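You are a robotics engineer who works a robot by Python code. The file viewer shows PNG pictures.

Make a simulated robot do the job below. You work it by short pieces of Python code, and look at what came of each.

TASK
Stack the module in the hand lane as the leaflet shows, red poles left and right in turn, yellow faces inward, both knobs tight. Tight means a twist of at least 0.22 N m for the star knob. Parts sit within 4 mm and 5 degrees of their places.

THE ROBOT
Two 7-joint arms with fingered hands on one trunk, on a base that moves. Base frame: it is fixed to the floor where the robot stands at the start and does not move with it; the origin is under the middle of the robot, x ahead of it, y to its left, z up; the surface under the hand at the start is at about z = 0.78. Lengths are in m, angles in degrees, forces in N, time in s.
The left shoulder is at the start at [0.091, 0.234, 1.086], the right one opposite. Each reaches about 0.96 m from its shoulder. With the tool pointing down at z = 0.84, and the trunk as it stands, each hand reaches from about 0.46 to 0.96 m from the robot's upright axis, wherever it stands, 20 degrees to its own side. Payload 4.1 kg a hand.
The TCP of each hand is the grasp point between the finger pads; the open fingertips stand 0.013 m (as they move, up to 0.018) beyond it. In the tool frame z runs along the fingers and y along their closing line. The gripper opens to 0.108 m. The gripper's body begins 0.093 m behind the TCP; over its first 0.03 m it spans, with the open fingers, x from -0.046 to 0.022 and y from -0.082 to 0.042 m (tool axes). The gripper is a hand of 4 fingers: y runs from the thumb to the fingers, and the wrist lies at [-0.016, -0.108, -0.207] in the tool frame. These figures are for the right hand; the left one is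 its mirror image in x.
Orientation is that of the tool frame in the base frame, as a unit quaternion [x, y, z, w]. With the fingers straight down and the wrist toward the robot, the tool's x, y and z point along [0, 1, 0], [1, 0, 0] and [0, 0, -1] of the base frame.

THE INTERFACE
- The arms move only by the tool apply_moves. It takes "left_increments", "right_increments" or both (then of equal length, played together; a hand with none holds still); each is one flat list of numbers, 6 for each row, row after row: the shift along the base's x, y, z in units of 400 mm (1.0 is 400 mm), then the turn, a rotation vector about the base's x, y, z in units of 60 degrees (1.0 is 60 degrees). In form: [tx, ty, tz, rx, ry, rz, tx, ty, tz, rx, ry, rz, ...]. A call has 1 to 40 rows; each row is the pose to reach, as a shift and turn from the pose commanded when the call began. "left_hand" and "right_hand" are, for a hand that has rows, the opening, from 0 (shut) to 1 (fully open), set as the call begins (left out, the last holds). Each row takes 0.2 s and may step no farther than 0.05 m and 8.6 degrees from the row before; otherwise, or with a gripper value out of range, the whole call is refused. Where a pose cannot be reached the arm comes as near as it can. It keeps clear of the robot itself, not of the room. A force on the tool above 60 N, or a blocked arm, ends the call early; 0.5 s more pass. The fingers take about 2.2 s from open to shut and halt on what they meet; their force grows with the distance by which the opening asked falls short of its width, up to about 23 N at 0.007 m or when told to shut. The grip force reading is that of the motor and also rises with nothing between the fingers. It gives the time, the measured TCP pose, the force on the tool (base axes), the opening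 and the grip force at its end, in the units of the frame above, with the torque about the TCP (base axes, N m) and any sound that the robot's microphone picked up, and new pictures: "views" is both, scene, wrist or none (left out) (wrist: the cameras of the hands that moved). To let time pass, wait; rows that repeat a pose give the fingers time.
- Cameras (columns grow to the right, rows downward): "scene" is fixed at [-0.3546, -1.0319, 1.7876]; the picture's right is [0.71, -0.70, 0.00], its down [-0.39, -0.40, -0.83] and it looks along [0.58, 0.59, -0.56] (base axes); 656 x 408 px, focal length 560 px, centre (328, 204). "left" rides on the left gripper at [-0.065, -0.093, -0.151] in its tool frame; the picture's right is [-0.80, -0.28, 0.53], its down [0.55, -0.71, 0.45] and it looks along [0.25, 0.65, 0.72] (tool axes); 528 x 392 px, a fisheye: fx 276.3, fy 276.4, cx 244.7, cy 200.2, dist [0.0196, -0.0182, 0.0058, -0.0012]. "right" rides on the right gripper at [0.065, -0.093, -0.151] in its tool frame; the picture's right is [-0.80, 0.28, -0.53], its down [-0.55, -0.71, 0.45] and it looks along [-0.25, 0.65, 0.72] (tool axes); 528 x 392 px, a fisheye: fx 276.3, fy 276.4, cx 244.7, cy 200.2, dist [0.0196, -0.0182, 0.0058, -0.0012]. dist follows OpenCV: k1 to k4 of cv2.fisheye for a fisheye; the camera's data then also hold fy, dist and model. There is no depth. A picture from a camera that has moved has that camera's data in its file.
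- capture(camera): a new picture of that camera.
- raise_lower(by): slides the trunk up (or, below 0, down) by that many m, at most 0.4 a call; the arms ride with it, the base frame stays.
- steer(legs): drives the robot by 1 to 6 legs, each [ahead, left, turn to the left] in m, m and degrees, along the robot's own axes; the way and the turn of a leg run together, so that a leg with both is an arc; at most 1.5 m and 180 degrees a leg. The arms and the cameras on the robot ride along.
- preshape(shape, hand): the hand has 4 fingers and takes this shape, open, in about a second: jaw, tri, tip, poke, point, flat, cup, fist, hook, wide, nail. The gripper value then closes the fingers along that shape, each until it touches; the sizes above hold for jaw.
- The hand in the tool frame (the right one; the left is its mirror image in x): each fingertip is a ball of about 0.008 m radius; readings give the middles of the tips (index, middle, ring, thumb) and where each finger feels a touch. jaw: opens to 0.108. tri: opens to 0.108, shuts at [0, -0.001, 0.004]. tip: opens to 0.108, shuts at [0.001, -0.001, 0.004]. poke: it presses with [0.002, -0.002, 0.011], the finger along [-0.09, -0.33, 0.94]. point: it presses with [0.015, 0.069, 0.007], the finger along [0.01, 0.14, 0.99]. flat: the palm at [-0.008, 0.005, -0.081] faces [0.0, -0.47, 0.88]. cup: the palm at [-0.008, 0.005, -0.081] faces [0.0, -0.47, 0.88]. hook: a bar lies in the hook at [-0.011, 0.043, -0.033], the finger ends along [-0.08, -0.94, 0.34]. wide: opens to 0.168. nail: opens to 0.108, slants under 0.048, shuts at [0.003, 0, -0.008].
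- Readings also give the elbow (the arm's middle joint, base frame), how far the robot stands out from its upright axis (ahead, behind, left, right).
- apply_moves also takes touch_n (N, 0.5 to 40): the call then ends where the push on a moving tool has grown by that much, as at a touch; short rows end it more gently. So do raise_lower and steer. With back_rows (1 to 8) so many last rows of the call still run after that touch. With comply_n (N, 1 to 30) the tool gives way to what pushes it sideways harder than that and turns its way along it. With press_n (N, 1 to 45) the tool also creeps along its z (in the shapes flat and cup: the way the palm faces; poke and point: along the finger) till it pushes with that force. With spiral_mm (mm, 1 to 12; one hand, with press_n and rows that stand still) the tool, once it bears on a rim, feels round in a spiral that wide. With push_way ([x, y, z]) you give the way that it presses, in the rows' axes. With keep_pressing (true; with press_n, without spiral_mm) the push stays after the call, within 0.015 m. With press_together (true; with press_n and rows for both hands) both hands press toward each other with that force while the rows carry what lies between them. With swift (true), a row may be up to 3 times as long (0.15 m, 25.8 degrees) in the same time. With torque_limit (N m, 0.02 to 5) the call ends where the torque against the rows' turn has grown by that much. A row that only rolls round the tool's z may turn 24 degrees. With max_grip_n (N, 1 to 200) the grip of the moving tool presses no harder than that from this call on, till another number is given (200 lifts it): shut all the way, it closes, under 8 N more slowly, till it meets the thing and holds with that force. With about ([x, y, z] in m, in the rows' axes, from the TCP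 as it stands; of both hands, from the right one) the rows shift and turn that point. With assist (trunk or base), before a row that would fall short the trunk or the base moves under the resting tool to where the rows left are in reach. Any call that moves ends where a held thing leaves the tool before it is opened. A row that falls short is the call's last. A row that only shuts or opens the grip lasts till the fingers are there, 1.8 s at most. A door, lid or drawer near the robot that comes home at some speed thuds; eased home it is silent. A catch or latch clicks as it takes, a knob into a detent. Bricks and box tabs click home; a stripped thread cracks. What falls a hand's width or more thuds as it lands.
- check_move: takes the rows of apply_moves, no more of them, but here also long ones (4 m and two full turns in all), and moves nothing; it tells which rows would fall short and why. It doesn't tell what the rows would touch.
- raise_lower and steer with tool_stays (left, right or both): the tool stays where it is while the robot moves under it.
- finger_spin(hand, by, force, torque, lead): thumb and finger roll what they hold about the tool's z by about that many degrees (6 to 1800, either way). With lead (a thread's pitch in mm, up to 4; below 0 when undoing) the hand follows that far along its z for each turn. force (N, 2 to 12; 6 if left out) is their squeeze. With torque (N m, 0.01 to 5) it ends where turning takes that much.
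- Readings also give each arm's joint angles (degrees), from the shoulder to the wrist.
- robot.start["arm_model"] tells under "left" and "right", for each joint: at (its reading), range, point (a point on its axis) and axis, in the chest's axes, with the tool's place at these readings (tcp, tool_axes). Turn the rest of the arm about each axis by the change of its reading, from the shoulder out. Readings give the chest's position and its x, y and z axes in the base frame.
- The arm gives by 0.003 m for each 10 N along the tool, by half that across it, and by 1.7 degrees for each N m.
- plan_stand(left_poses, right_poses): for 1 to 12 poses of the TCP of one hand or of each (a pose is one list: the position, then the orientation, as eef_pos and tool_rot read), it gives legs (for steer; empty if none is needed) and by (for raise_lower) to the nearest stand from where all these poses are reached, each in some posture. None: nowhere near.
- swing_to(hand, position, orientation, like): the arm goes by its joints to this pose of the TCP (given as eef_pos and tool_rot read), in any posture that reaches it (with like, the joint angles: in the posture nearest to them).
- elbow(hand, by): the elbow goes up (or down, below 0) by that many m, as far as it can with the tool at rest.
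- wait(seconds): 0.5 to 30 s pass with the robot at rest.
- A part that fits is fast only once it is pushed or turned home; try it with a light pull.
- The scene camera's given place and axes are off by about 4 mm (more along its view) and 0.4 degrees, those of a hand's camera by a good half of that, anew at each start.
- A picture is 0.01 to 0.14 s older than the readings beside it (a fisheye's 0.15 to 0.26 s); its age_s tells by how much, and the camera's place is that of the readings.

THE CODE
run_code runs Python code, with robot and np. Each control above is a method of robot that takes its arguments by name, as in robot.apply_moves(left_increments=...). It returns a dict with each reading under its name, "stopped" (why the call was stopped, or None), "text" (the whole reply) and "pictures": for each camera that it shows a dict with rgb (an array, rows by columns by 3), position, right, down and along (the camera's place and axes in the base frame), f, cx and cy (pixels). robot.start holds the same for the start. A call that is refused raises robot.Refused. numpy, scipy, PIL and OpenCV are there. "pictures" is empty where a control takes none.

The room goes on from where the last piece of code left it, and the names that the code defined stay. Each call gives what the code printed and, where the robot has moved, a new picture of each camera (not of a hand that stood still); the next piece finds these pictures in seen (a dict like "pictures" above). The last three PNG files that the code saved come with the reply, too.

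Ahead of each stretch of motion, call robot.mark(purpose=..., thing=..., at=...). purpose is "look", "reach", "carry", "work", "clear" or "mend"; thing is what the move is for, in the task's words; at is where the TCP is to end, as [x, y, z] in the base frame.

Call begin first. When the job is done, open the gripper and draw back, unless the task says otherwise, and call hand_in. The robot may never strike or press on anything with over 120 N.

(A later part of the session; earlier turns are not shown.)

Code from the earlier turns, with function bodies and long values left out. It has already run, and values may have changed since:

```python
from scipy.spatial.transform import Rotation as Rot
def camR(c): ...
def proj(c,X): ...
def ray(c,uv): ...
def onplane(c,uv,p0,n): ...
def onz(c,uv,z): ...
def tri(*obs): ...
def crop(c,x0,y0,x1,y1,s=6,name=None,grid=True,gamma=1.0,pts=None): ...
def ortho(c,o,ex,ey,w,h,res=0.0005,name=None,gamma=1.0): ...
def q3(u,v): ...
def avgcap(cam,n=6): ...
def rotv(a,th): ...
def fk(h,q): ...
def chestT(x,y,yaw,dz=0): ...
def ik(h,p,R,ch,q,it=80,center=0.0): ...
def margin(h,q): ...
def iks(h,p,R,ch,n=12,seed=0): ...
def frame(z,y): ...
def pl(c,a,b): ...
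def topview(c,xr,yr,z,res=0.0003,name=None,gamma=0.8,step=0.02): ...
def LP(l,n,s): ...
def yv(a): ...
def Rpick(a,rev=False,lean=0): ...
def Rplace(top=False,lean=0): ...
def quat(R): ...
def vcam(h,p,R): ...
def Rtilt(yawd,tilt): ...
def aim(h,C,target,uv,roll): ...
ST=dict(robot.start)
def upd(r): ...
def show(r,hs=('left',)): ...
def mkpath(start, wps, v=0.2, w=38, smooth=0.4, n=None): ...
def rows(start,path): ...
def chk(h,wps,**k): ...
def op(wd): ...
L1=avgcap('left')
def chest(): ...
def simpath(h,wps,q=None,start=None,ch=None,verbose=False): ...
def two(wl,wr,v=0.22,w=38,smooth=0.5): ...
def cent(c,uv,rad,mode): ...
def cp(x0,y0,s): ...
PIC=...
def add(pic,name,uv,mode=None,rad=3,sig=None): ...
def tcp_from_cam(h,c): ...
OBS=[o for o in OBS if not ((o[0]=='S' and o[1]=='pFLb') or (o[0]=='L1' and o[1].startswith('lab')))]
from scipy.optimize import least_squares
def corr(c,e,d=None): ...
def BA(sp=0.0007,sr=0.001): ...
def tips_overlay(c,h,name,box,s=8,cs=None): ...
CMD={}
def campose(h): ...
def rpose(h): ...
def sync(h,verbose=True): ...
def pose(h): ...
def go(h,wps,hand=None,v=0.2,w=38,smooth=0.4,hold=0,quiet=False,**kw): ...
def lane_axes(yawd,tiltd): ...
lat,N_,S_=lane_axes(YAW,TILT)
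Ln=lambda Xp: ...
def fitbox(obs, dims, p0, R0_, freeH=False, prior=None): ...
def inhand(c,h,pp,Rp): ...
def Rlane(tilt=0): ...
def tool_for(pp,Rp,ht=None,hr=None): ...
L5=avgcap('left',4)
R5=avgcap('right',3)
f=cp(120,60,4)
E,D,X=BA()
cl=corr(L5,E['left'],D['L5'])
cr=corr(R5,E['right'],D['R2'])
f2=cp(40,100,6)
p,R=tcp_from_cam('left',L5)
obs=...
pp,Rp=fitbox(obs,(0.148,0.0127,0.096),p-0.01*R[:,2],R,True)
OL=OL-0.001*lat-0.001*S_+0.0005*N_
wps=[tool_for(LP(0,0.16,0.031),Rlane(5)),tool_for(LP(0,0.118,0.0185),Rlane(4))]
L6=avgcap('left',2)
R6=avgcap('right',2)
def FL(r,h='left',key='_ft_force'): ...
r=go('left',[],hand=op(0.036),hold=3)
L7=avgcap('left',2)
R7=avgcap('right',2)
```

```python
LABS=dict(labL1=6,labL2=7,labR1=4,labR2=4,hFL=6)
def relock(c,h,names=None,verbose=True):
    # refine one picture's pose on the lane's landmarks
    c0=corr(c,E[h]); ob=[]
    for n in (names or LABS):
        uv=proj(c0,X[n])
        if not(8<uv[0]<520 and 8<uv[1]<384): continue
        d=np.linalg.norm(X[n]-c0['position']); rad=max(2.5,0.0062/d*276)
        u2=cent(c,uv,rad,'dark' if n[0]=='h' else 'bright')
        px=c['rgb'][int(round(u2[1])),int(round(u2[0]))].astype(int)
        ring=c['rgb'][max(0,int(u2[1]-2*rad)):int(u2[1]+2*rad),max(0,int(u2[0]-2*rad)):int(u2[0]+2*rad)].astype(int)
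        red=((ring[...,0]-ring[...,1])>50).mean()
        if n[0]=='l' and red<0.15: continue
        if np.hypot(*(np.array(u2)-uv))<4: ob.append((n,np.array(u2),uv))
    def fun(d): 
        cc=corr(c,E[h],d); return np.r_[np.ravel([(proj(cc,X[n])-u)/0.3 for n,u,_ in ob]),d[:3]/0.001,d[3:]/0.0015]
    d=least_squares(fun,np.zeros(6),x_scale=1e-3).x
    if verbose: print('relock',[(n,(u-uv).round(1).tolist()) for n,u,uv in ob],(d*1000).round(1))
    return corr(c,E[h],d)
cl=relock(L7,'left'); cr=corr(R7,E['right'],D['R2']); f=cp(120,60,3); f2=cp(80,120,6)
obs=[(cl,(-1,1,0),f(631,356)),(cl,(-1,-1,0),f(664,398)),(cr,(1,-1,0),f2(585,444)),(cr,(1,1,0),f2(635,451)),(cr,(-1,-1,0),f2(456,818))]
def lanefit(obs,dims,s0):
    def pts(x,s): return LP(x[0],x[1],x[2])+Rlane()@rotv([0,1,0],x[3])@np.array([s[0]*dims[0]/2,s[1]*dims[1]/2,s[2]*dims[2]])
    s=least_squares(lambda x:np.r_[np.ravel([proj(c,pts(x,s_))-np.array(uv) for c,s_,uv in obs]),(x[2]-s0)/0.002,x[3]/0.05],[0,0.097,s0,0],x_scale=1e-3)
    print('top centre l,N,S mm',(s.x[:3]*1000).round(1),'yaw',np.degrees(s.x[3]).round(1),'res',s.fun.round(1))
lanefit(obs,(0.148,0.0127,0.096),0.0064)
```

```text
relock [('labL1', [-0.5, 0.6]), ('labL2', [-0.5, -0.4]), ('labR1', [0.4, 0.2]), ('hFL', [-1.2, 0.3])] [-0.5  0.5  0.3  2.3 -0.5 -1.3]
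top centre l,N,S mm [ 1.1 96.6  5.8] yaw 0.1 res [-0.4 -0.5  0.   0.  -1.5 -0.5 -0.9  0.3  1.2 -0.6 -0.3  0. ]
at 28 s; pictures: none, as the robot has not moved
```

```python
def RL(): return np.stack([lat,N_,S_],1)
ENV={}
def lbox(n,l,nn,s): ENV[n]=(LP(np.mean(l),np.mean(nn),np.mean(s)),RL(),np.abs([l[1]-l[0],nn[1]-nn[0],s[1]-s[0]])/2)
def wbox(n,c,yawd,size): ENV[n]=(np.array(c,float),rotv([0,0,1],np.radians(yawd)),np.array(size)/2)
wbox('table',[0.57,-0.05,0.765],7,[0.66,1.25,0.04])
lbox('back',(-0.125,0.125),(-0.024,-0.011),(-0.014,0.229)); lbox('strip',(-0.06,0.06),(-0.012,0),(0,0.223)); lbox('foot',(-0.125,0.125),(-0.024,0.088),(-0.014,0))
for sg in (1,-1):
    lbox(f'rail{sg}',(sg*0.078,sg*0.091),(-0.012,0.046),(0,0.188)); lbox(f'rod{sg}',(sg*0.105-0.004,sg*0.105+0.004),(0.045,0.053),(0,0.215))
wbox('gusset',[0.555,-0.043,0.90],4.5,[0.08,0.25,0.23]); wbox('base',[0.48,-0.05,0.789],4.5,[0.245,0.28,0.012])
wbox('leaf',[0.76,-0.19,0.91],5,[0.2,0.44,0.27])
CELL={}
for k in ('FR','NR','NL'):
    a_,b_=X['p'+k+'r'],X['p'+k+'b']; c_=(a_+b_)/2; d=b_-a_; CELL[k]=(np.array([c_[0],c_[1],0.885]),np.degrees(np.arctan2(-d[0],d[1]))); print(k,c_,CELL[k][1],np.linalg.norm(d))
cl1=corr(L1,E['left'],D['L1']); b_=onz(cl1,[o for o in OBS if o[0]=='L1' and o[1]=='pFLb'][0][2],X['pFRb'][2]); a_=onz(cl1,[o for o in OBS if o[0]=='L1' and o[1]=='pFLr'][0][2],X['pFRb'][2]); c_=(a_+b_)/2; d=b_-a_
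CELL['FL']=(np.array([c_[0],c_[1],0.885]),np.degrees(np.arctan2(-d[0],d[1]))); print(CELL['FL'])
for k,(c_,y_) in CELL.items(): wbox('cell'+k,c_-[0,0,0.046],y_,[0.039,0.148,0.10])
SEP={i:(X[f's{i}L']+X[f's{i}R'])/2 for i in (1,2,3)}; print(SEP,[X[k] for k in ('t1L','t2L','t3L','t3R')])
for i in SEP: wbox(f'sep{i}',SEP[i]-[0,0,0.048],4.5,[0.003,0.148,0.096]); wbox(f'tab{i}',SEP[i]+[0,0,0.012],4.5,[0.003,0.036,0.024])
wbox('ep2',[0.418,0.227,0.837],4.5,[0.013,0.148,0.096])
lbox('stack',(-0.074,0.074),(0,0.096),(0,0.0127))
def handsph(h,wd):
    S=[]; a=wd/2+0.008
    for x in (-0.009,0.01,0.028):
        S+=[(x,a,0.004,0.008),(x,a+0.016,-0.012,0.010),(x,a*0.8+0.026,-0.025,0.010),(x,a*0.7+0.033,-0.04,0.011),(x,a*0.35+0.034,-0.065,0.011),(x,0.033,-0.09,0.014)]
    S+=[(0,-a,0.003,0.008),(0,-a-0.005,-0.02,0.011),(0,-a*0.7-0.02,-0.055,0.013),(0.012,0,-0.105,0.035),(0.012,-0.045,-0.125,0.04),(0.016,-0.075,-0.163,0.045),(0.016,-0.108,-0.207,0.06),(-0.065,-0.093,-0.151,0.025)]
    S=np.array(S); 
    if h=='right': S[:,0]*=-1
    return S
def partsph(dims,ht,hr):
    g_=np.array([[x*dims[0]/2,y*dims[1]/2,z*dims[2]] for x in np.linspace(-1,1,17) for y in (-1,1) for z in np.linspace(0,1,9)])
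    return np.c_[g_@hr.T+ht,np.zeros(len(g_))]
def clear(h,wps,wd,part=None,skip=(),start=None,thr=0.025,**k):
    s=start or pose(h); pa=mkpath(s,wps,**k); pa=mkpath(s,wps,**{**k,'n':len(pa)*3}); out={}
    for nm,S in (('hand',handsph(h,wd)),('part',part)):
        if S is None: continue
        for i,(p,R) in enumerate(pa):
            W=S[:,:3]@R.T+p
            for n,(c,Rb,hs) in ENV.items():
                if n in skip: continue
                q=np.abs((W-c)@Rb)-hs; d=(np.linalg.norm(np.maximum(q,0),axis=1)+np.minimum(q.max(1),0)-S[:,3]).min()
                if d<thr and d<out.get((nm,n),(9,))[0]: out[(nm,n)]=(d,i/len(pa))
    print('clear',{f'{a}-{b}':(round(v[0]*1000),round(v[1],2)) for (a,b),v in out.items()},'rows',len(pa)//3)
def Rmid(yawd,pitch): return rotv(lat,-np.radians(pitch))@Rpick(yawd)
sync('left')
p,R=pose('left'); cC,yC=CELL['FR']; Rg=Rpick(yC)
wps=[(p+0.045*N_+0.012*S_,R,0.1),(LP(0.10,0.17,0.12),Rmid(-150,58)),(np.array([0.42,0.22,1.04]),Rmid(-100,35)),(np.array([0.64,0.29,1.03]),Rmid(-35,12)),(cC+[0,0,0.075],Rg)]
clear('left',wps,0.056,v=0.22,w=40,smooth=0.5); print(simpath('left',wps)[:3]); chk('left',wps,v=0.22,w=40,smooth=0.5)
```

```text
FR [0.7534 0.3046 0.8893] 15.853669690339977 0.10779174455457803
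NR [0.6631 0.2792 0.8889] 15.867692477520167 0.10821510119649763
NL [0.6164 0.445  0.8882] 15.829355085988896 0.10815889035367952
(array([0.7067, 0.4701, 0.885 ]), np.float64(15.980174683708958))
{1: array([0.3688, 0.2232, 0.8857]), 2: array([0.3211, 0.2192, 0.8861]), 3: array([0.273 , 0.2157, 0.8852])} [array([0.3666, 0.2416, 0.9081]), array([0.3187, 0.2378, 0.9083]), array([0.2711, 0.2341, 0.9076]), array([0.2741, 0.1987, 0.9082])]
sync left cam [ 0.3309 -0.0594  0.8805] read-cam [-2.4 -1.1  0.5] [ 0.07 -0.05 -0.21] cam-cmd [-0.  -0.5 -0.2] [ 0.09 -0.03  0.07]
clear {'hand-foot': (5, 0.0), 'hand-stack': (16, 0.04)} rows 32
(array([ 66.6147,  64.1521, -80.3752,  92.5634,  48.1641, -74.9706, 101.6898]), np.float64(0.0), np.float64(0.06710505339592102))
rows 32
left hand would fall short: row 14, 15, 16, 29, 30, 31, 32 (row 14: joint 3, 4 at its end (1 is at the shoulder); short by 0.015 m and 4.0 degrees; another posture of the arm reaches the last pose; with assist the robot looks for a place from which the rows are in reach)
left fingertips at the last pose, as now bent (base frame): [[0.779, 0.303, 0.956], [0.775, 0.321, 0.956], [0.77, 0.337, 0.961], [0.726, 0.299, 0.958]]
at 28 s; pictures: scene
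```

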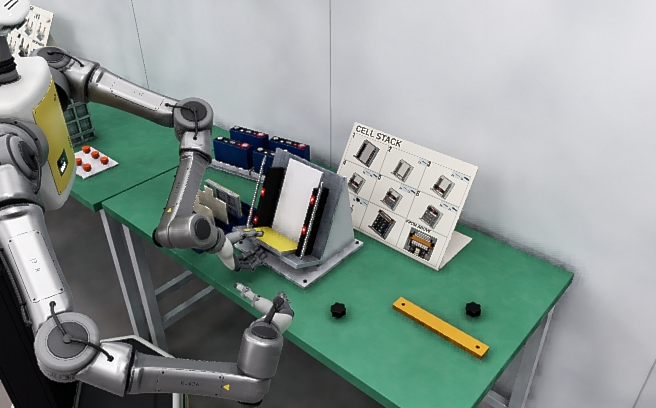

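```python
def fkw(h,q,ch=None):
    c,Rc=ch or chest(); p,R,pts,_=fk(h,q); return Rc@p+c,Rc@R
def jwps(h,A,B,qa,qb,n=6,bump=(0,0,0)):
    qa,ea,_=ik(h,A[0],A[1],chest(),qa,40); qb,eb,_=ik(h,B[0],B[1],chest(),qb,40); out=[]
    for i in range(1,n):
        u=i/n; p,R=fkw(h,qa+(qb-qa)*u); out.append((p+np.array(bump)*np.sin(np.pi*u),R))
    return out
A=(p+0.05*N_+0.02*S_,R); B=(cC+[0,0,0.075],Rg)
mid=jwps('left',A,B,ST['left_joint angles'],[55,60,-70,92,42,-75,100])
for a_,b_ in mid: print(a_,b_[:,2],b_[:,1])
wps=[A+(0.1,)]+mid+[B]
clear('left',wps,0.056,v=0.22,w=40,smooth=0.5); print(simpath('left',wps)[:3]); r_=chk('left',wps,v=0.22,w=40,smooth=0.5); print(r_.keys())
```

```text
[ 0.3794 -0.0207  0.9077] [ 0.8995  0.3255 -0.2914] [-0.1562 -0.3834 -0.9103]
[0.4577 0.0288 0.8972] [ 0.6527  0.5931 -0.4713] [ 0.0748 -0.6696 -0.739 ]
[0.5323 0.0837 0.8926] [ 0.3335  0.6706 -0.6626] [ 0.437  -0.7327 -0.5217]
[0.6068 0.1455 0.8986] [ 0.0608  0.5498 -0.8331] [ 0.7825 -0.5444 -0.3021]
[0.6819 0.218  0.9197] [-0.0646  0.2918 -0.9543] [ 0.9787 -0.1681 -0.1176]
clear {'hand-foot': (-13, 0.24), 'hand-stack': (-17, 0.31), 'hand-rail1': (-42, 0.53), 'hand-strip': (-38, 0.51), 'hand-rod1': (-31, 0.56), 'hand-back': (-43, 0.6), 'hand-gusset': (-70, 0.6), 'hand-cellNR': (15, 0.79)} rows 30
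(array([ 68.6154,  64.5537, -83.5486,  92.7382,  49.1651, -73.6206, 102.878 ]), np.float64(16.819522505226466), np.float64(5.140343276189266e-16))
rows 30
left hand would fall short: row 27, 28, 29, 30 (row 27: joint 3, 7 at its end (1 is at the shoulder); short by 0.007 m and 62.0 degrees; another posture of the arm reaches the last pose; with assist the robot looks for a place from which the rows are in reach)
left fingertips at the last pose, as now bent (base frame): [[0.779, 0.303, 0.956], [0.775, 0.321, 0.956], [0.77, 0.337, 0.961], [0.726, 0.299, 0.958]]
dict_keys(['stopped', 'text', 'left hand would fall short', 'left fingertips at the last pose, as now bent (base frame)', 'pictures'])
at 28 s; pictures: scene
```

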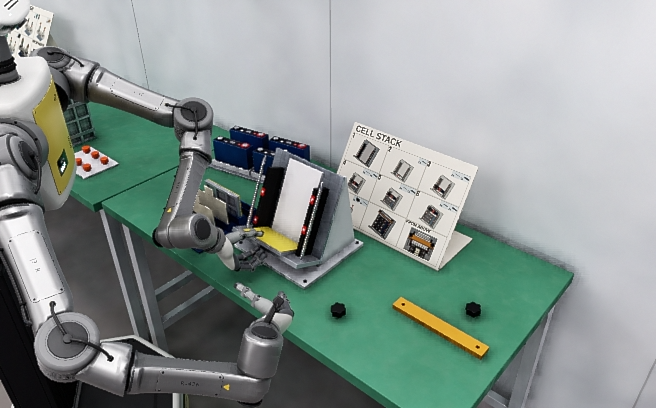

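```python
def rows(start,path):
    out=[]; prev=np.zeros(3)
    for p,R in path:
        rv=Rot.from_matrix(R@start[1].T).as_rotvec(); n=np.linalg.norm(rv)
        if n>1e-6:
            alt=rv*(1-2*np.pi/n)
            if np.linalg.norm(alt-prev)<np.linalg.norm(rv-prev): rv=alt
        prev=rv; out+=list((p-start[0])/0.4)+list(np.degrees(rv)/60)
    return [float(x) for x in out]
MIDP=[[0.31,0.0,0.99],[0.39,0.10,1.06],[0.51,0.19,1.08],[0.62,0.25,1.06],[0.71,0.29,1.015]]
wps=[A+(0.1,)]+[(np.array(a_),m[1]) for a_,m in zip(MIDP,mid)]+[B]
clear('left',wps,0.056,v=0.22,w=40,smooth=0.5,thr=0.04); print(simpath('left',wps)[:3]); r_=chk('left',wps,v=0.22,w=40,smooth=0.5)
```

```text
clear {'hand-table': (34, 0.0), 'hand-foot': (5, 0.0), 'hand-stack': (15, 0.04), 'hand-rod1': (5, 0.44), 'hand-rail1': (29, 0.42), 'hand-back': (34, 0.49)} rows 30
(array([ 70.6253,  64.8642, -86.7107,  92.8967,  50.1212, -72.2676, 104.0317]), np.float64(16.811293501135548), np.float64(5.44599108065428e-16))
rows 30
every row is in reach
left fingertips at the last pose, as now bent (base frame): [[0.779, 0.303, 0.956], [0.775, 0.321, 0.956], [0.77, 0.337, 0.961], [0.726, 0.299, 0.958]]
at 28 s; pictures: scene
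```

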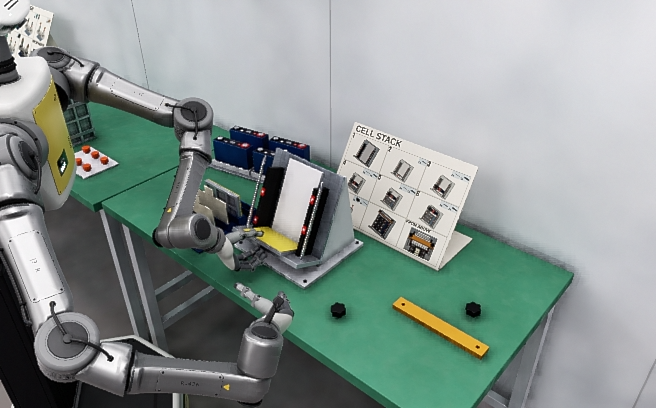

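```python
MIDP=[[0.30,0.02,0.99],[0.36,0.14,1.06],[0.50,0.22,1.085],[0.62,0.265,1.06],[0.71,0.295,1.015]]
B=(cC+[0,0,0.045],Rg)
wps=[A+(0.1,)]+[(np.array(a_),m[1]) for a_,m in zip(MIDP,mid)]+[(cC+[0,0,0.075],Rg),B+(0.1,)]
clear('left',wps,0.056,v=0.22,w=38,smooth=0.5,thr=0.04); r_=chk('left',wps,v=0.22,w=38,smooth=0.5)
if 'every row is in reach' in r_['text']:
    robot.mark(purpose='reach',thing='first cell',at=(cC-[0,0,0.008]).tolist())
    r=go('left',wps,hand=op(0.056),v=0.22,w=38,smooth=0.5); sync('left')
    L8=avgcap('left',3); c=corr(L8,E['left'])
    topview(c,(0.62,0.82),(0.19,0.42),0.885,res=0.0002,name='a.png',step=0.01)
```

```text
clear {'hand-table': (34, 0.0), 'hand-foot': (5, 0.0), 'hand-stack': (15, 0.04), 'hand-rod1': (40, 0.43), 'hand-cellFR': (33, 0.99)} rows 33
rows 33
every row is in reach
left fingertips at the last pose, as now bent (base frame): [[0.779, 0.303, 0.926], [0.775, 0.321, 0.926], [0.77, 0.337, 0.931], [0.726, 0.299, 0.928]]
t 34.7 stopped: None
  left p [0.7528, 0.3044, 0.9301] q [0.603, 0.798, -0.001, -0.001] F [-0.3, 0.2, -0.4] T [0.05, 0.0, 0.01] w 0.0537 g 0.1 J [68.8, 64.2, -87.0, 92.9, 48.1, -71.4, 105.6]
  > left joints allow a turn about the tool's z of: [60.0, -90.0]
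sync left cam [0.7551 0.3057 0.9317] read-cam [-2.3 -1.3 -1.6] [0.08 0.1  0.04] cam-cmd [1.7 1.1 1.7] [-0.1   0.06 -0.05]
at 35 s; pictures: scene, left, a.png
```

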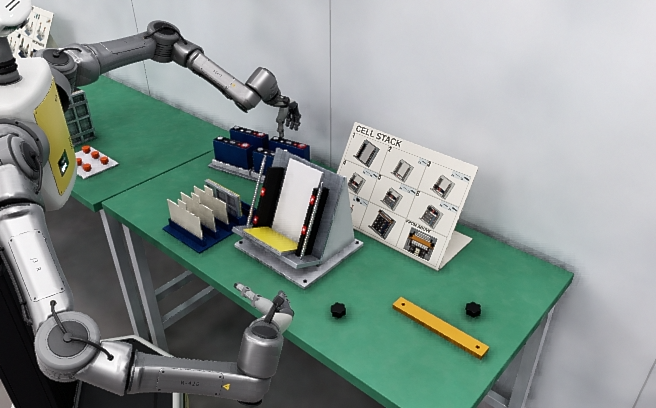

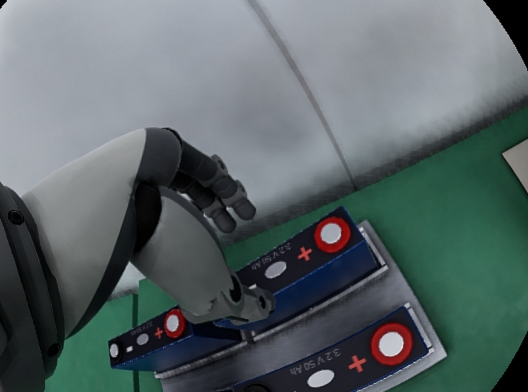

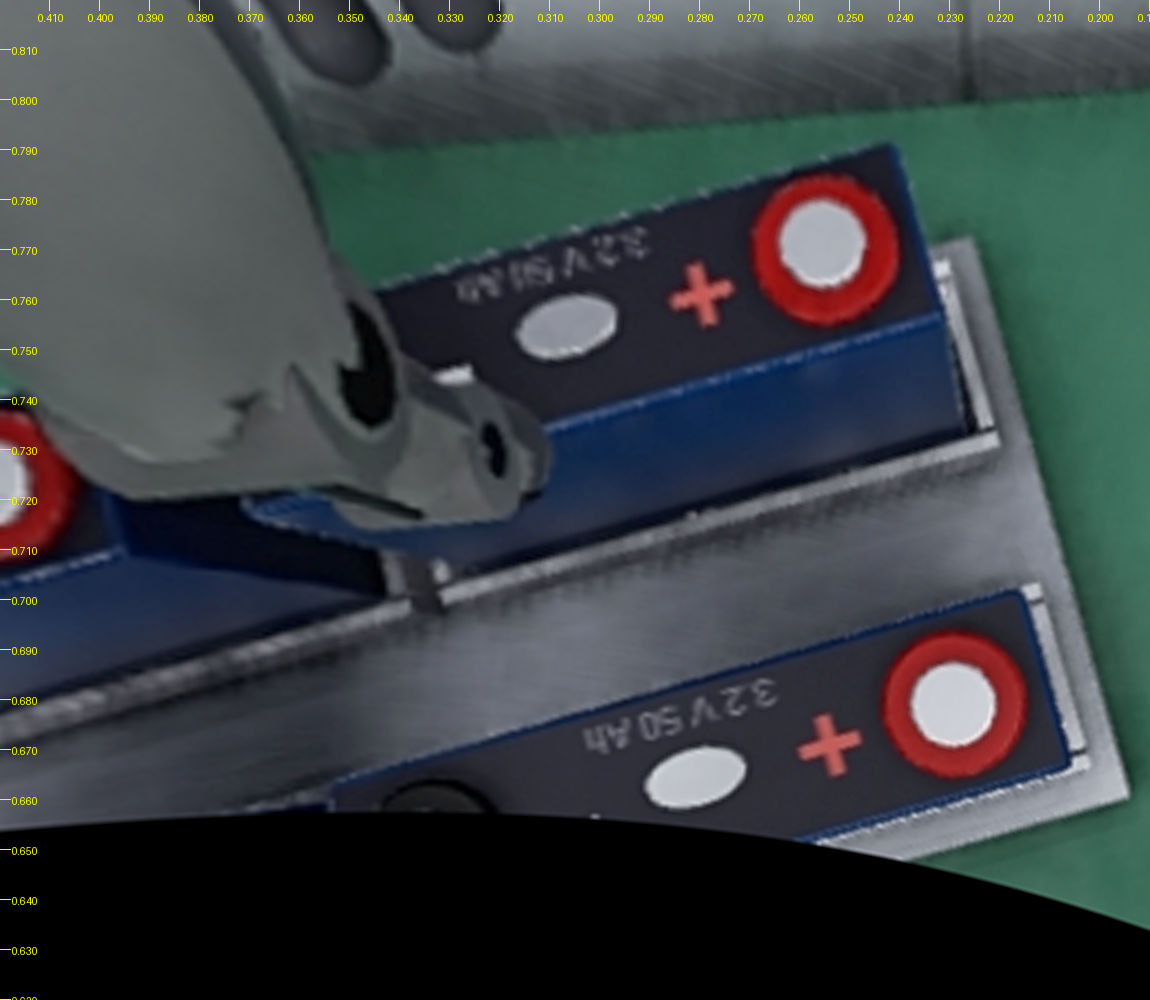

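```python
def relock_poles(c,names):
    c0=corr(c,E['left']); ob=[]
    for n in names:
        uv=proj(c0,X[n]); d=np.linalg.norm(X[n]-c0['position']); u2=cent(c,uv,0.013/d*276,'bright'); ob.append((n,np.array(u2),uv))
    def fun(d): 
        cc=corr(c,E['left'],d); return np.r_[np.ravel([(proj(cc,X[n])-u)/0.5 for n,u,_ in ob]),d[:3]/0.0012,d[3:]/0.0015]
    s=least_squares(fun,np.zeros(6),x_scale=1e-3); d=s.x
    print('relock',[(n,(u-uv).round(1).tolist()) for n,u,uv in ob],(d*1000).round(1),s.fun.round(1)); return d
def locked_pose(c,h,d): return tcp_from_cam(h,corr(c,np.zeros(6),d))
d=relock_poles(L8,['pFRr','pNRr','pFLr']); CMD['left']=locked_pose(L8,'left',d); print(CMD['left'][0])
g=np.array([0.7534,0.3046,0.887-0.012+0.004])
r=go('left',[(g+[0,0,0.025],Rg,0.08),(g,Rg,0.04)],smooth=0.3)
r=go('left',[],hand=0,hold=2); print(r['left_fingertips'])
```

```text
relock [('pFRr', [-2.4, -0.2]), ('pNRr', [-3.0, -1.0]), ('pFLr', [1.3, -1.7])] [-1.3 -1.9  2.   0.4  0.4  0.9] [ 1.1  0.2  0.3 -0.9 -1.9  1.2 -1.1 -1.6  1.7  0.3  0.2  0.6]
[0.7536 0.3039 0.9337]
t 36.6 stopped: None
  left p [0.7515, 0.304, 0.8763] q [0.603, 0.798, -0.001, -0.001] F [-1.2, -0.9, 0.2] T [0.02, 0.02, 0.01] w 0.0537 g 0.0 J [64.4, 60.3, -88.6, 88.2, 43.9, -67.4, 108.2]
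  > left joints allow a turn about the tool's z of: [60.0, -80.0]
t 38.3 stopped: None
  left p [0.7539, 0.3051, 0.8768] q [0.604, 0.797, 0.0, -0.001] F [2.1, 0.4, -0.5] T [-0.02, -0.04, 0.07] w 0.0286 g 22.9 J [64.4, 60.4, -88.6, 88.2, 43.8, -67.4, 108.2]
  > left_mean force: [1.51, 0.6, -0.09]
  > left_touch: [[-0.01, 0.0187, 0.0056], [0.0105, 0.0188, 0.0049], [0.0268, 0.0191, 0.0005], [0.0023, -0.0197, 0.0035]]
  > right_mean force: [-0.02, -0.2, -0.1]
  > left joints allow a turn about the tool's z of: [60.0, -80.0]
[[-0.0108, 0.0233, 0.0056], [0.0101, 0.0246, 0.0054], [0.0269, 0.0238, -0.0001], [0.0021, -0.0257, 0.0035]]
at 38 s; pictures: scene, left
```

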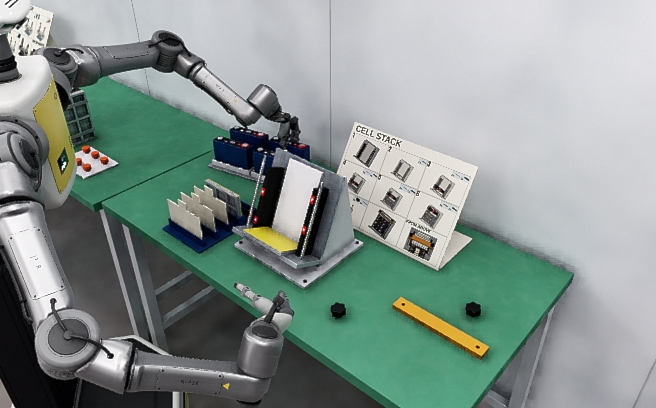

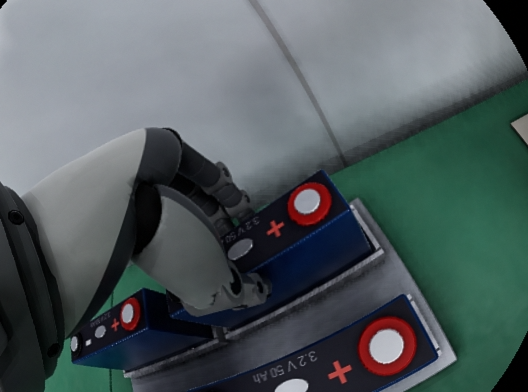

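```python
robot.mark(purpose='carry',thing='first cell',at=LP(0,0.105,0.034).tolist())
r=go('left',[(g+[0,0,0.03],Rg,0.05),(g+[0,0,0.125],Rg,0.12)]); print(r['left_fingertips']); sync('left')
L9=avgcap('left',2)
crop(L9,140,130,420,380,4,'a.png',gamma=0.6)
```

```text
t 41.3 stopped: None
  left p [0.7526, 0.3038, 1.0029] q [0.603, 0.797, -0.001, -0.002] F [-0.7, -0.3, -11.4] T [-0.04, 0.0, -0.01] w 0.027 g 23.4 J [73.3, 67.6, -84.2, 96.9, 52.8, -76.5, 102.2]
  > left_touch: [[-0.0092, 0.0181, 0.0048], [0.01, 0.0179, 0.0053], [0.0283, 0.0179, 0.0003], [0.0027, -0.0215, 0.0027]]
  > left joints allow a turn about the tool's z of: [140.0, -90.0]
[[-0.0085, 0.0227, 0.0048], [0.0102, 0.023, 0.0045], [0.0279, 0.0231, 0.0004], [0.0021, -0.0257, 0.0035]]
sync left cam [0.7543 0.3055 1.0017] read-cam [-1.7 -1.7  1.2] [ 0.06  0.07 -0.04] cam-cmd [ 0.9  0.9 -2.3] [-0.01  0.18 -0.04]
at 41 s; pictures: scene, left, a.png
```

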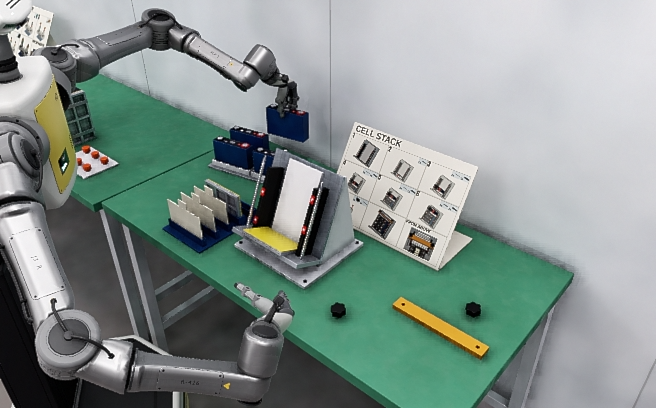

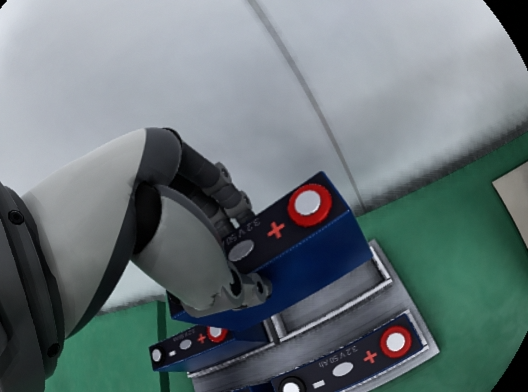

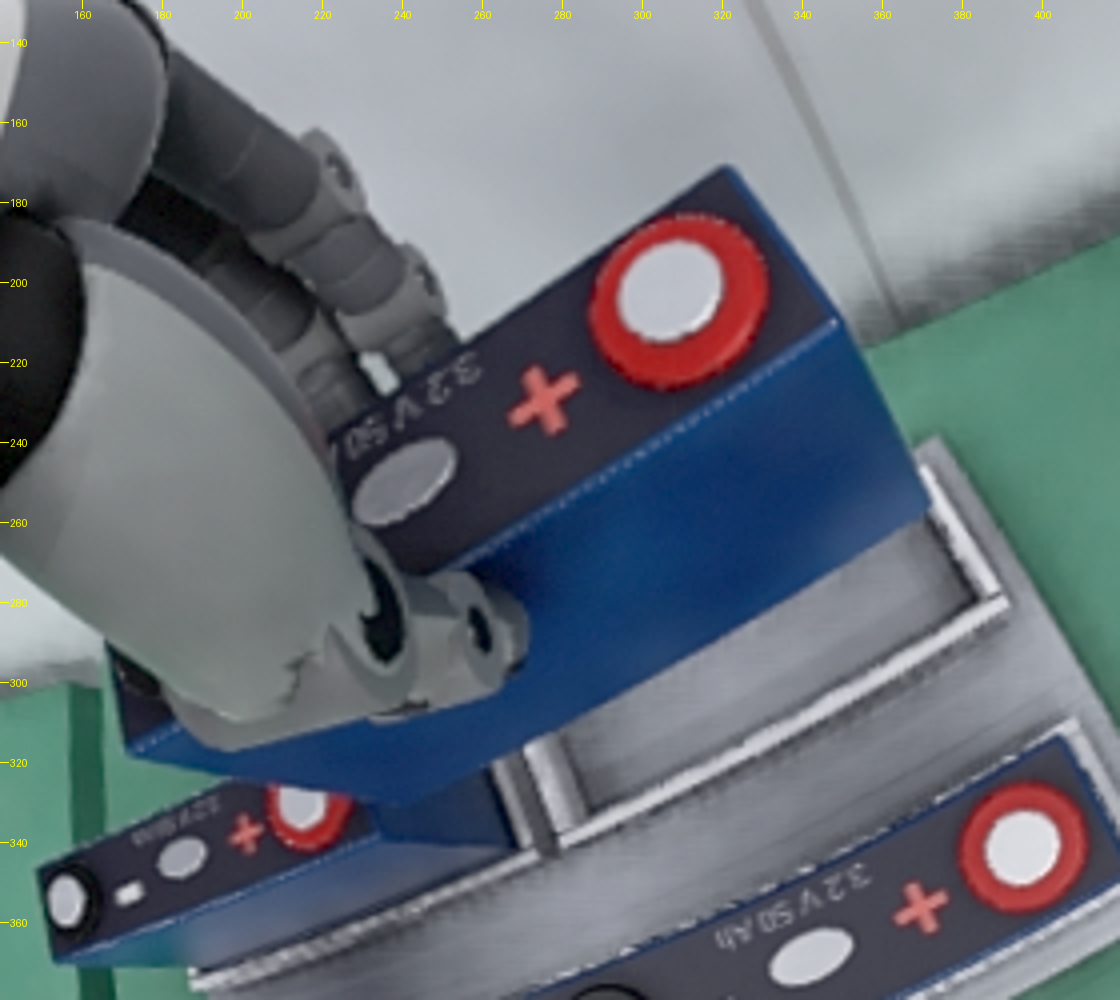

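```python
CD=(0.148,0.039,0.096)
def cellfit(c,red_sign,extra=(),p0=None):
    # pose of the held cell in the hand from the pole, the vent and given corners (tool frame)
    cc=corr(c,E['left']); p,R=tcp_from_cam('left',c)
    ob=[(np.array(s)*[CD[0]/2,CD[1]/2,CD[2]],np.array(uv),sg) for s,uv,sg in extra]
    def fun(x):
        Rr=Rot.from_rotvec(x[3:]).as_matrix()
        return np.r_[np.ravel([(proj(cc,p+R@(x[:3]+Rr@q))-uv)/sg for q,uv,sg in ob]),(x[:3]-[0,0,-0.009])/0.004,x[3:]/0.2]
    s=least_squares(fun,np.r_[0,0,-0.009,0,0,0],x_scale=1e-3); x=s.x
    print('cell in hand mm',(x[:3]*1000).round(1),'deg',np.degrees(x[3:]).round(1),'res',s.fun[:-6].round(1)); return x[:3],Rot.from_rotvec(x[3:]).as_matrix()
f=cp(140,130,4)
ex=[((-0.99,0.96,0),f(729,164),1),((-0.99,-0.96,0),f(840,322),1),((-0.99,-0.98,1),f(932,510),1),((0.99,-0.96,0),f(129,757),1),((-0.054/0.074,0,-0.003/0.096),f(670,290),0.6),((0,0,-0.005),f(405,481),0.6)]
HT,HR=cellfit(L9,-1,ex)
def edge(l,n,s,tau,dims=CD):
    Rp=Rlane(tau); return tool_for(LP(l,n,s)-Rp@np.array([0,dims[1]/2,dims[2]]),Rp)
del ENV['cellFR']
wps=[(np.array([0.66,0.31,1.02]),Rpick(-40)),(np.array([0.54,0.28,1.03]),Rpick(-100)),(np.array([0.42,0.23,1.04]),Rpick(-150)),edge(0.20,0.108,0.085,56),edge(0.09,0.108,0.055,53),edge(0,0.10,0.035,50)]
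print([w_[0] for w_ in wps])
clear('left',wps,0.036,partsph(CD,HT,HR),v=0.16,w=34,smooth=0.6,thr=0.04); print(simpath('left',wps)[:3]); r_=chk('left',wps,v=0.16,w=34,smooth=0.6)
```

```text
cell in hand mm [ 1.1  0.4 -4.1] deg [ 1.1  0.2 -1.1] res [-1.5 -1.1  0.  -1.1  0.4 -0.2 -1.1 -0.5  0.7  1.6  0.4  0. ]
[array([0.66, 0.31, 1.02]), array([0.54, 0.28, 1.03]), array([0.42, 0.23, 1.04]), array([0.3496, 0.1427, 1.0458]), array([0.3412, 0.0317, 1.0185]), array([ 0.3425, -0.0585,  0.9968])]
clear {'part-cellFL': (29, 0.07), 'part-cellNR': (27, 0.1), 'part-tab1': (38, 0.7), 'part-rod1': (19, 0.79), 'part-rail1': (24, 0.97), 'part-stack': (23, 0.99), 'part-rail-1': (24, 0.99), 'part-foot': (37, 0.99), 'part-rod-1': (32, 0.99)} rows 39
(array([ 88.9151,  19.4039, -75.8821,  81.9871, 110.5871, -78.3869, -67.7264]), np.float64(23.18841913056187), np.float64(4.870703105337897e-16))
rows 39
every row is in reach
left fingertips at the last pose, as now bent (base frame): [[0.319, -0.051, 0.985], [0.32, -0.07, 0.985], [0.32, -0.088, 0.99], [0.367, -0.06, 1.0]]
at 41 s; pictures: scene
```

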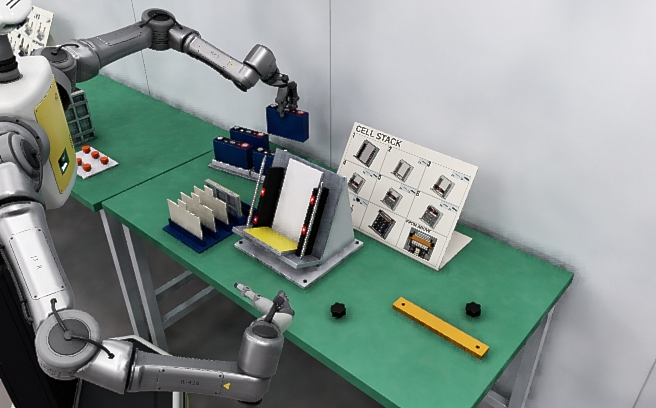

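```python
r=go('left',wps,v=0.16,w=34,smooth=0.6); print(r['left_fingertips']); sync('left')
L10=avgcap('left',3); R10=avgcap('right',3)
crop(L10,140,130,500,392,4,'a.png',gamma=0.6); crop(R10,30,100,230,300,6,'b.png',gamma=0.6)
```

```text
t 50.4 stopped: None
  left p [0.3402, -0.0599, 0.9961] q [0.724, -0.678, 0.084, -0.098] F [0.4, -1.3, -11.5] T [-0.03, 0.12, 0.01] w 0.0268 g 23.0 J [92.1, 20.7, -80.0, 83.6, 114.5, -74.4, -68.0]
  > left_touch: [[-0.0099, 0.0174, 0.0063], [0.0097, 0.0182, 0.0052], [0.0267, 0.018, -0.0005], [0.0026, -0.0211, 0.0026]]
  > left joints allow a turn about the tool's z of: [120.0, -210.0]
[[-0.0103, 0.0228, 0.0049], [0.0097, 0.0246, 0.005], [0.0267, 0.0241, -0.0003], [0.0021, -0.0257, 0.0035]]
sync left cam [ 0.3412 -0.0574  0.9956] read-cam [-1.  -2.5  0.5] [ 0.09 -0.17 -0.02] cam-cmd [-1.3  1.1 -1.2] [0.04 0.27 0.4 ]
at 50 s; pictures: scene, left, a.png, b.png
```

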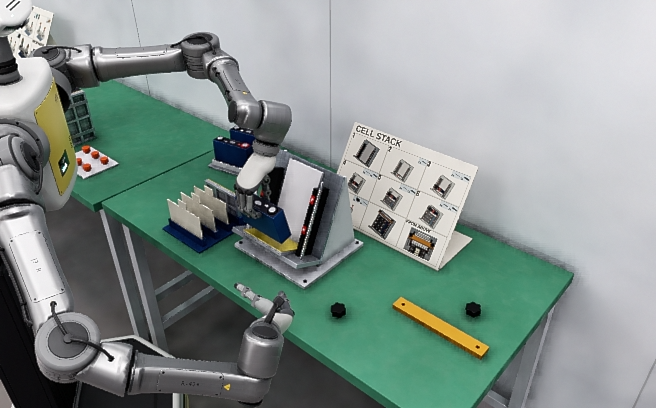

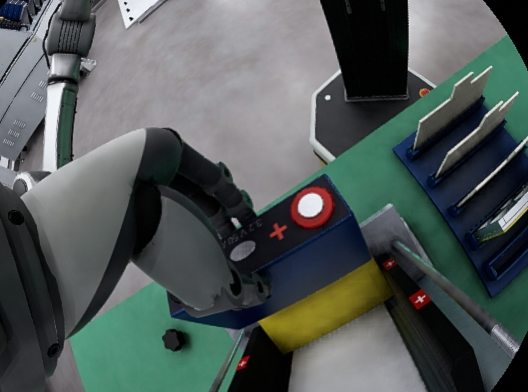

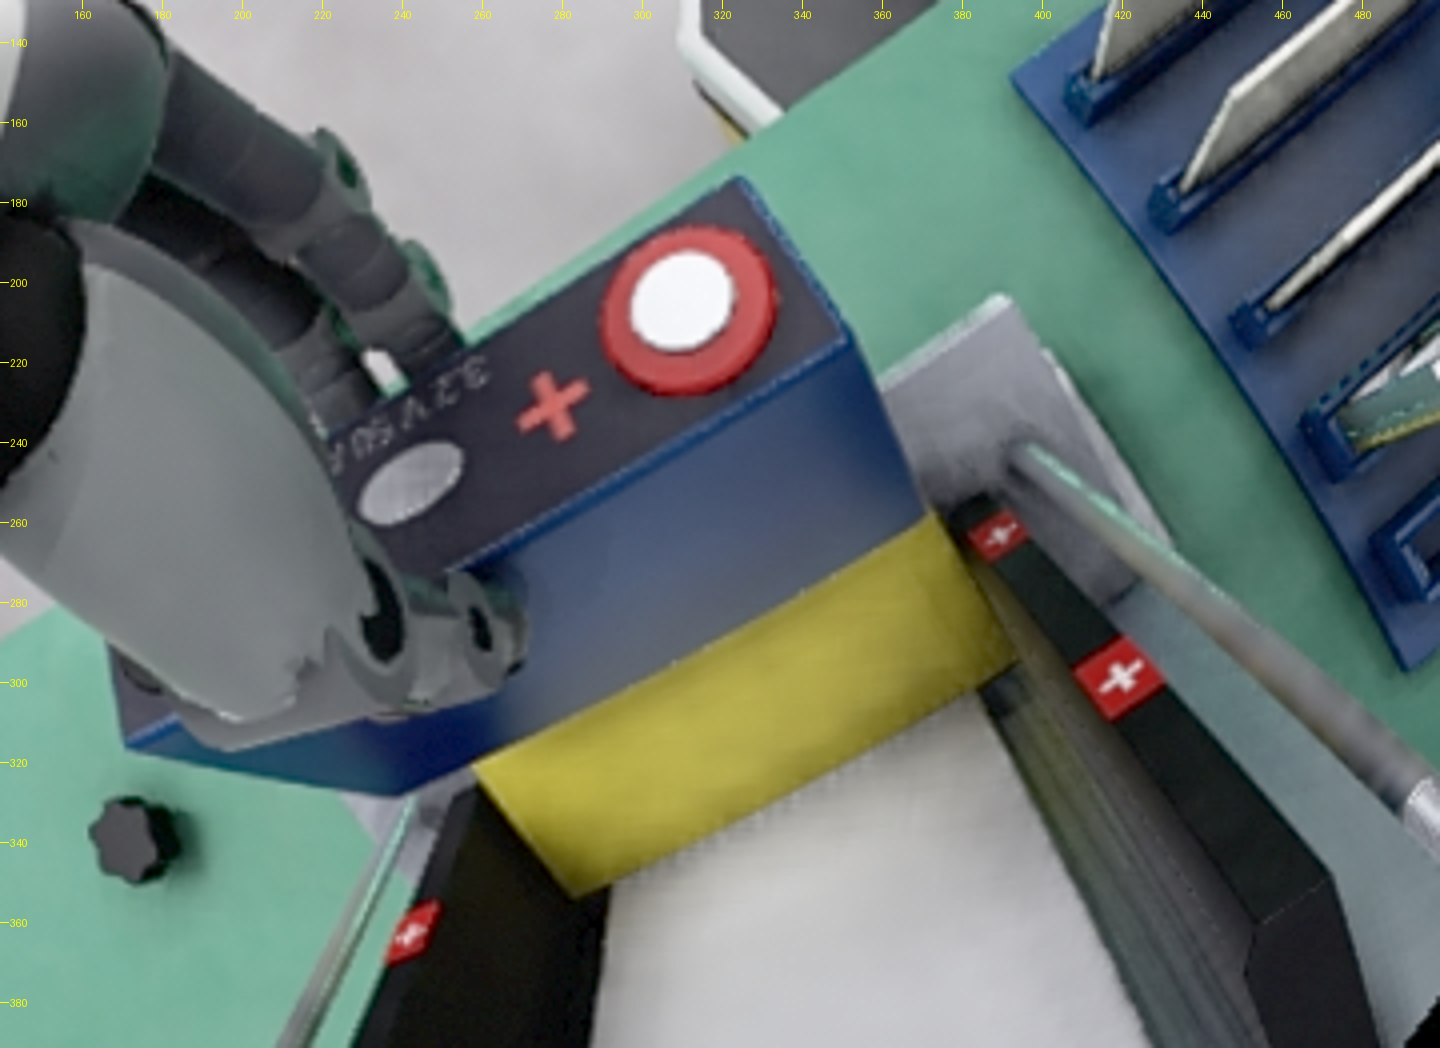

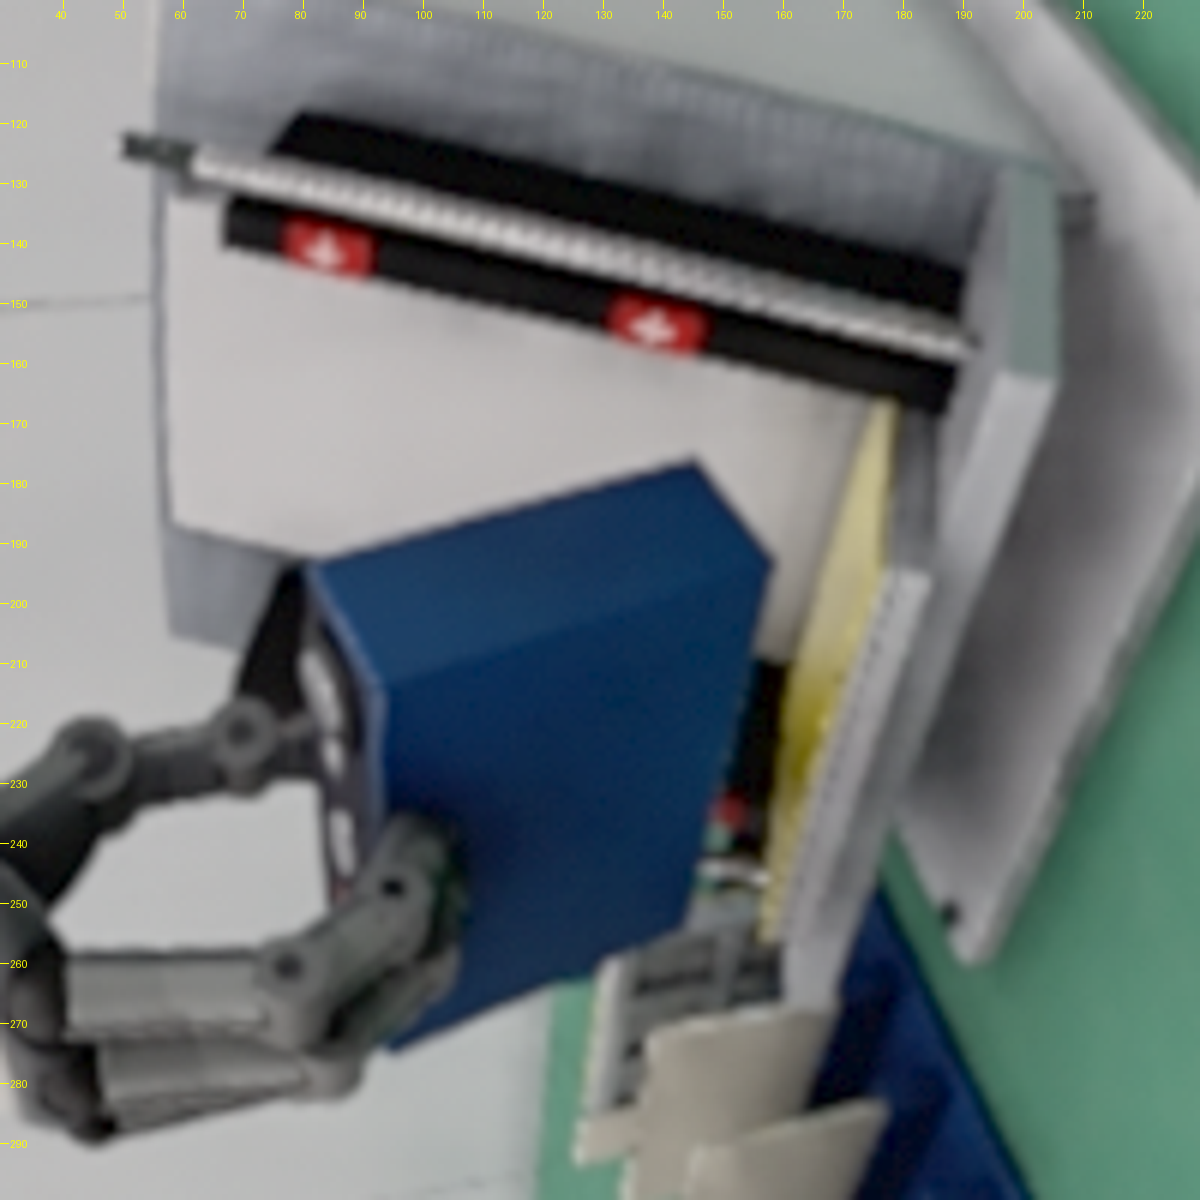

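```python
CR=corr(R10,E['right'],D['R2'])
def fit2(Lp,lob,rob,dims,free=False,d=None):
    if d is None: cl=relock(Lp,'left')
    else: cl=corr(Lp,E['left'],d)
    # tool pose consistent with the locked camera
    Rl=camR(cl)@Rot.from_rotvec(E['left'][3:]).as_matrix().T; c0=dict(cl); c0.update(position=cl['position']-Rl@E['left'][:3],right=Rl[:,0],down=Rl[:,1],along=Rl[:,2])
    p,R=tcp_from_cam('left',c0)
    ob=[(cl,s,uv) for s,uv in lob]+[(CR,s,uv) for s,uv in rob]
    def fun(x):
        Rr=Rot.from_rotvec(x[3:6]).as_matrix(); dm=np.array(dims)+x[6:]
        return np.r_[np.ravel([proj(c,p+R@(x[:3]+Rr@(np.array(s)*[dm[0]/2,dm[1]/2,dm[2]])))-np.array(uv) for c,s,uv in ob]),(x[:3]-[0,0,-0.009])/0.01,x[3:6]/0.3,x[6:]/(0.003 if free else 1e-5)]
    s=least_squares(fun,np.r_[0,0,-0.009,np.zeros(6)],x_scale=1e-3); x=s.x
    ht,hr=x[:3],Rot.from_rotvec(x[3:6]).as_matrix(); dm=np.array(dims)+x[6:]
    pp,Rp=p+R@ht,R@hr
    print('in hand mm',(ht*1000).round(1),'deg',np.degrees(x[3:6]).round(1),'dims',(dm*1000).round(1),'res',s.fun[:-9].round(1))
    print(' lane: top',(Ln(pp)*1000).round(1),'edge',(Ln(pp+Rp@[0,dm[1]/2,dm[2]])*1000).round(1),'x-axis',(RL().T@Rp[:,0]).round(3),'tau',round(np.degrees(np.arctan2(-Rp[:,2]@S_,-Rp[:,2]@N_)),1),'tool-cmd',((p-CMD['left'][0])*1000).round(1))
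    return ht,hr,(p,R)
f=cp(140,130,4); f2=cp(30,100,6)
lob=[((-1,1,0),f(742,173)),((-1,-1,0),f(852,339)),((-1,-1,1),f(931,510)),((1,-1,0),f(125,750)),((1,-1,1),f(398,799)),((-0.73,0,-0.045),f(682,301)),((0,0,-0.005),f(411,483))]
rob=[((1,-1,0),f2(308,563)),((1,1,0),f2(385,690)),((1,-1,1),f2(696,455)),((1,1,1),f2(775,562)),((-1,1,0),f2(390,1056)),((-1,1,1),f2(684,925))]
ht,hr,pr=fit2(L10,lob,rob,CD,True)
```

```text
relock [('labL2', [2.0, -1.4]), ('labR1', [-0.2, -1.4])] [ 0.6 -1.4 -1.6 -0.4 -0.7  2.1]
in hand mm [-0.4 -0.9 -4.5] deg [-0.3  1.   0.6] dims [145.   37.3  94.5] res [-0.5 -0.9  0.6 -0.4 -0.1  1.1  0.2 -0.9 -0.3 -0.5 -0.3  0.6  0.8 -0.2  0.7 -1.2 -0.8 -0.8 -0.2 -0.2  0.3 -0.2 -0.5 -0.   0.   0.2]
 lane: top [  1.1 145.3 119.6] edge [  0.4 101.3  33.9] x-axis [-1.     0.024 -0.004] tau 51.6 tool-cmd [ 0.9 -1.6 -1.6]
at 50 s; pictures: none, as the robot has not moved
```

```python
CD=(0.148,0.0395,0.096); HT,HR=ht-[0,0,0.0007],hr; CMD['left']=pr
wps=[edge(0,0.066,0.019,40),edge(0,0.04,0.016,22),edge(0,0.026,0.0148,8),edge(0,0.025,0.0135,1)]
clear('left',wps,0.036,partsph(CD,HT,HR),v=0.06,w=22,smooth=0.4,thr=0.02); print(simpath('left',wps)[:3]); r_=chk('left',wps,v=0.06,w=22,smooth=0.4)
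if 'every row is in reach' in r_['text']:
    r=go('left',wps,v=0.06,w=22,smooth=0.4); print(r['left_fingertips'],FL(r))
    L11=avgcap('left',2); R11=avgcap('right',2)
    crop(L11,140,100,500,392,3,'a.png',gamma=0.6); crop(R11,80,120,240,300,6,'b.png',gamma=0.6)
```

```text
clear {'hand-stack': (7, 0.98), 'hand-foot': (17, 0.98), 'part-stack': (1, 0.98), 'part-rail1': (4, 0.93), 'part-rail-1': (4, 0.21), 'part-foot': (13, 0.98)} rows 14
(array([  96.0527,    1.195 , -105.299 ,   89.151 ,   74.6049,  -80.082 ,  -30.4939]), np.float64(24.194953500036885), np.float64(4.0694784020193585e-16))
rows 14
every row is in reach
left fingertips at the last pose, as now bent (base frame): [[0.327, -0.051, 0.887], [0.328, -0.071, 0.886], [0.325, -0.088, 0.888], [0.347, -0.062, 0.932]]
t 53.7 stopped: None
  left p [0.3342, -0.06, 0.9098] q [0.62, -0.567, 0.363, -0.402] F [0.0, -0.2, -7.0] T [0.1, 0.13, 0.02] w 0.0278 g 22.8 J [100.8, 0.0, -109.4, 90.1, 78.8, -75.4, -28.9]
  > left_touch: [[-0.0111, 0.0188, 0.005], [0.0098, 0.0193, 0.0049], [0.028, 0.0192, 0.0002], [0.0021, -0.0192, 0.0026]]
  > left joints allow a turn about the tool's z of: [50.0, -120.0]
[[-0.0097, 0.0244, 0.0052], [0.0097, 0.0246, 0.005], [0.0281, 0.0243, 0.0003], [0.0021, -0.0257, 0.0035]] [-0.2 -2.8 -6.4]
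at 54 s; pictures: scene, left, a.png, b.png
```

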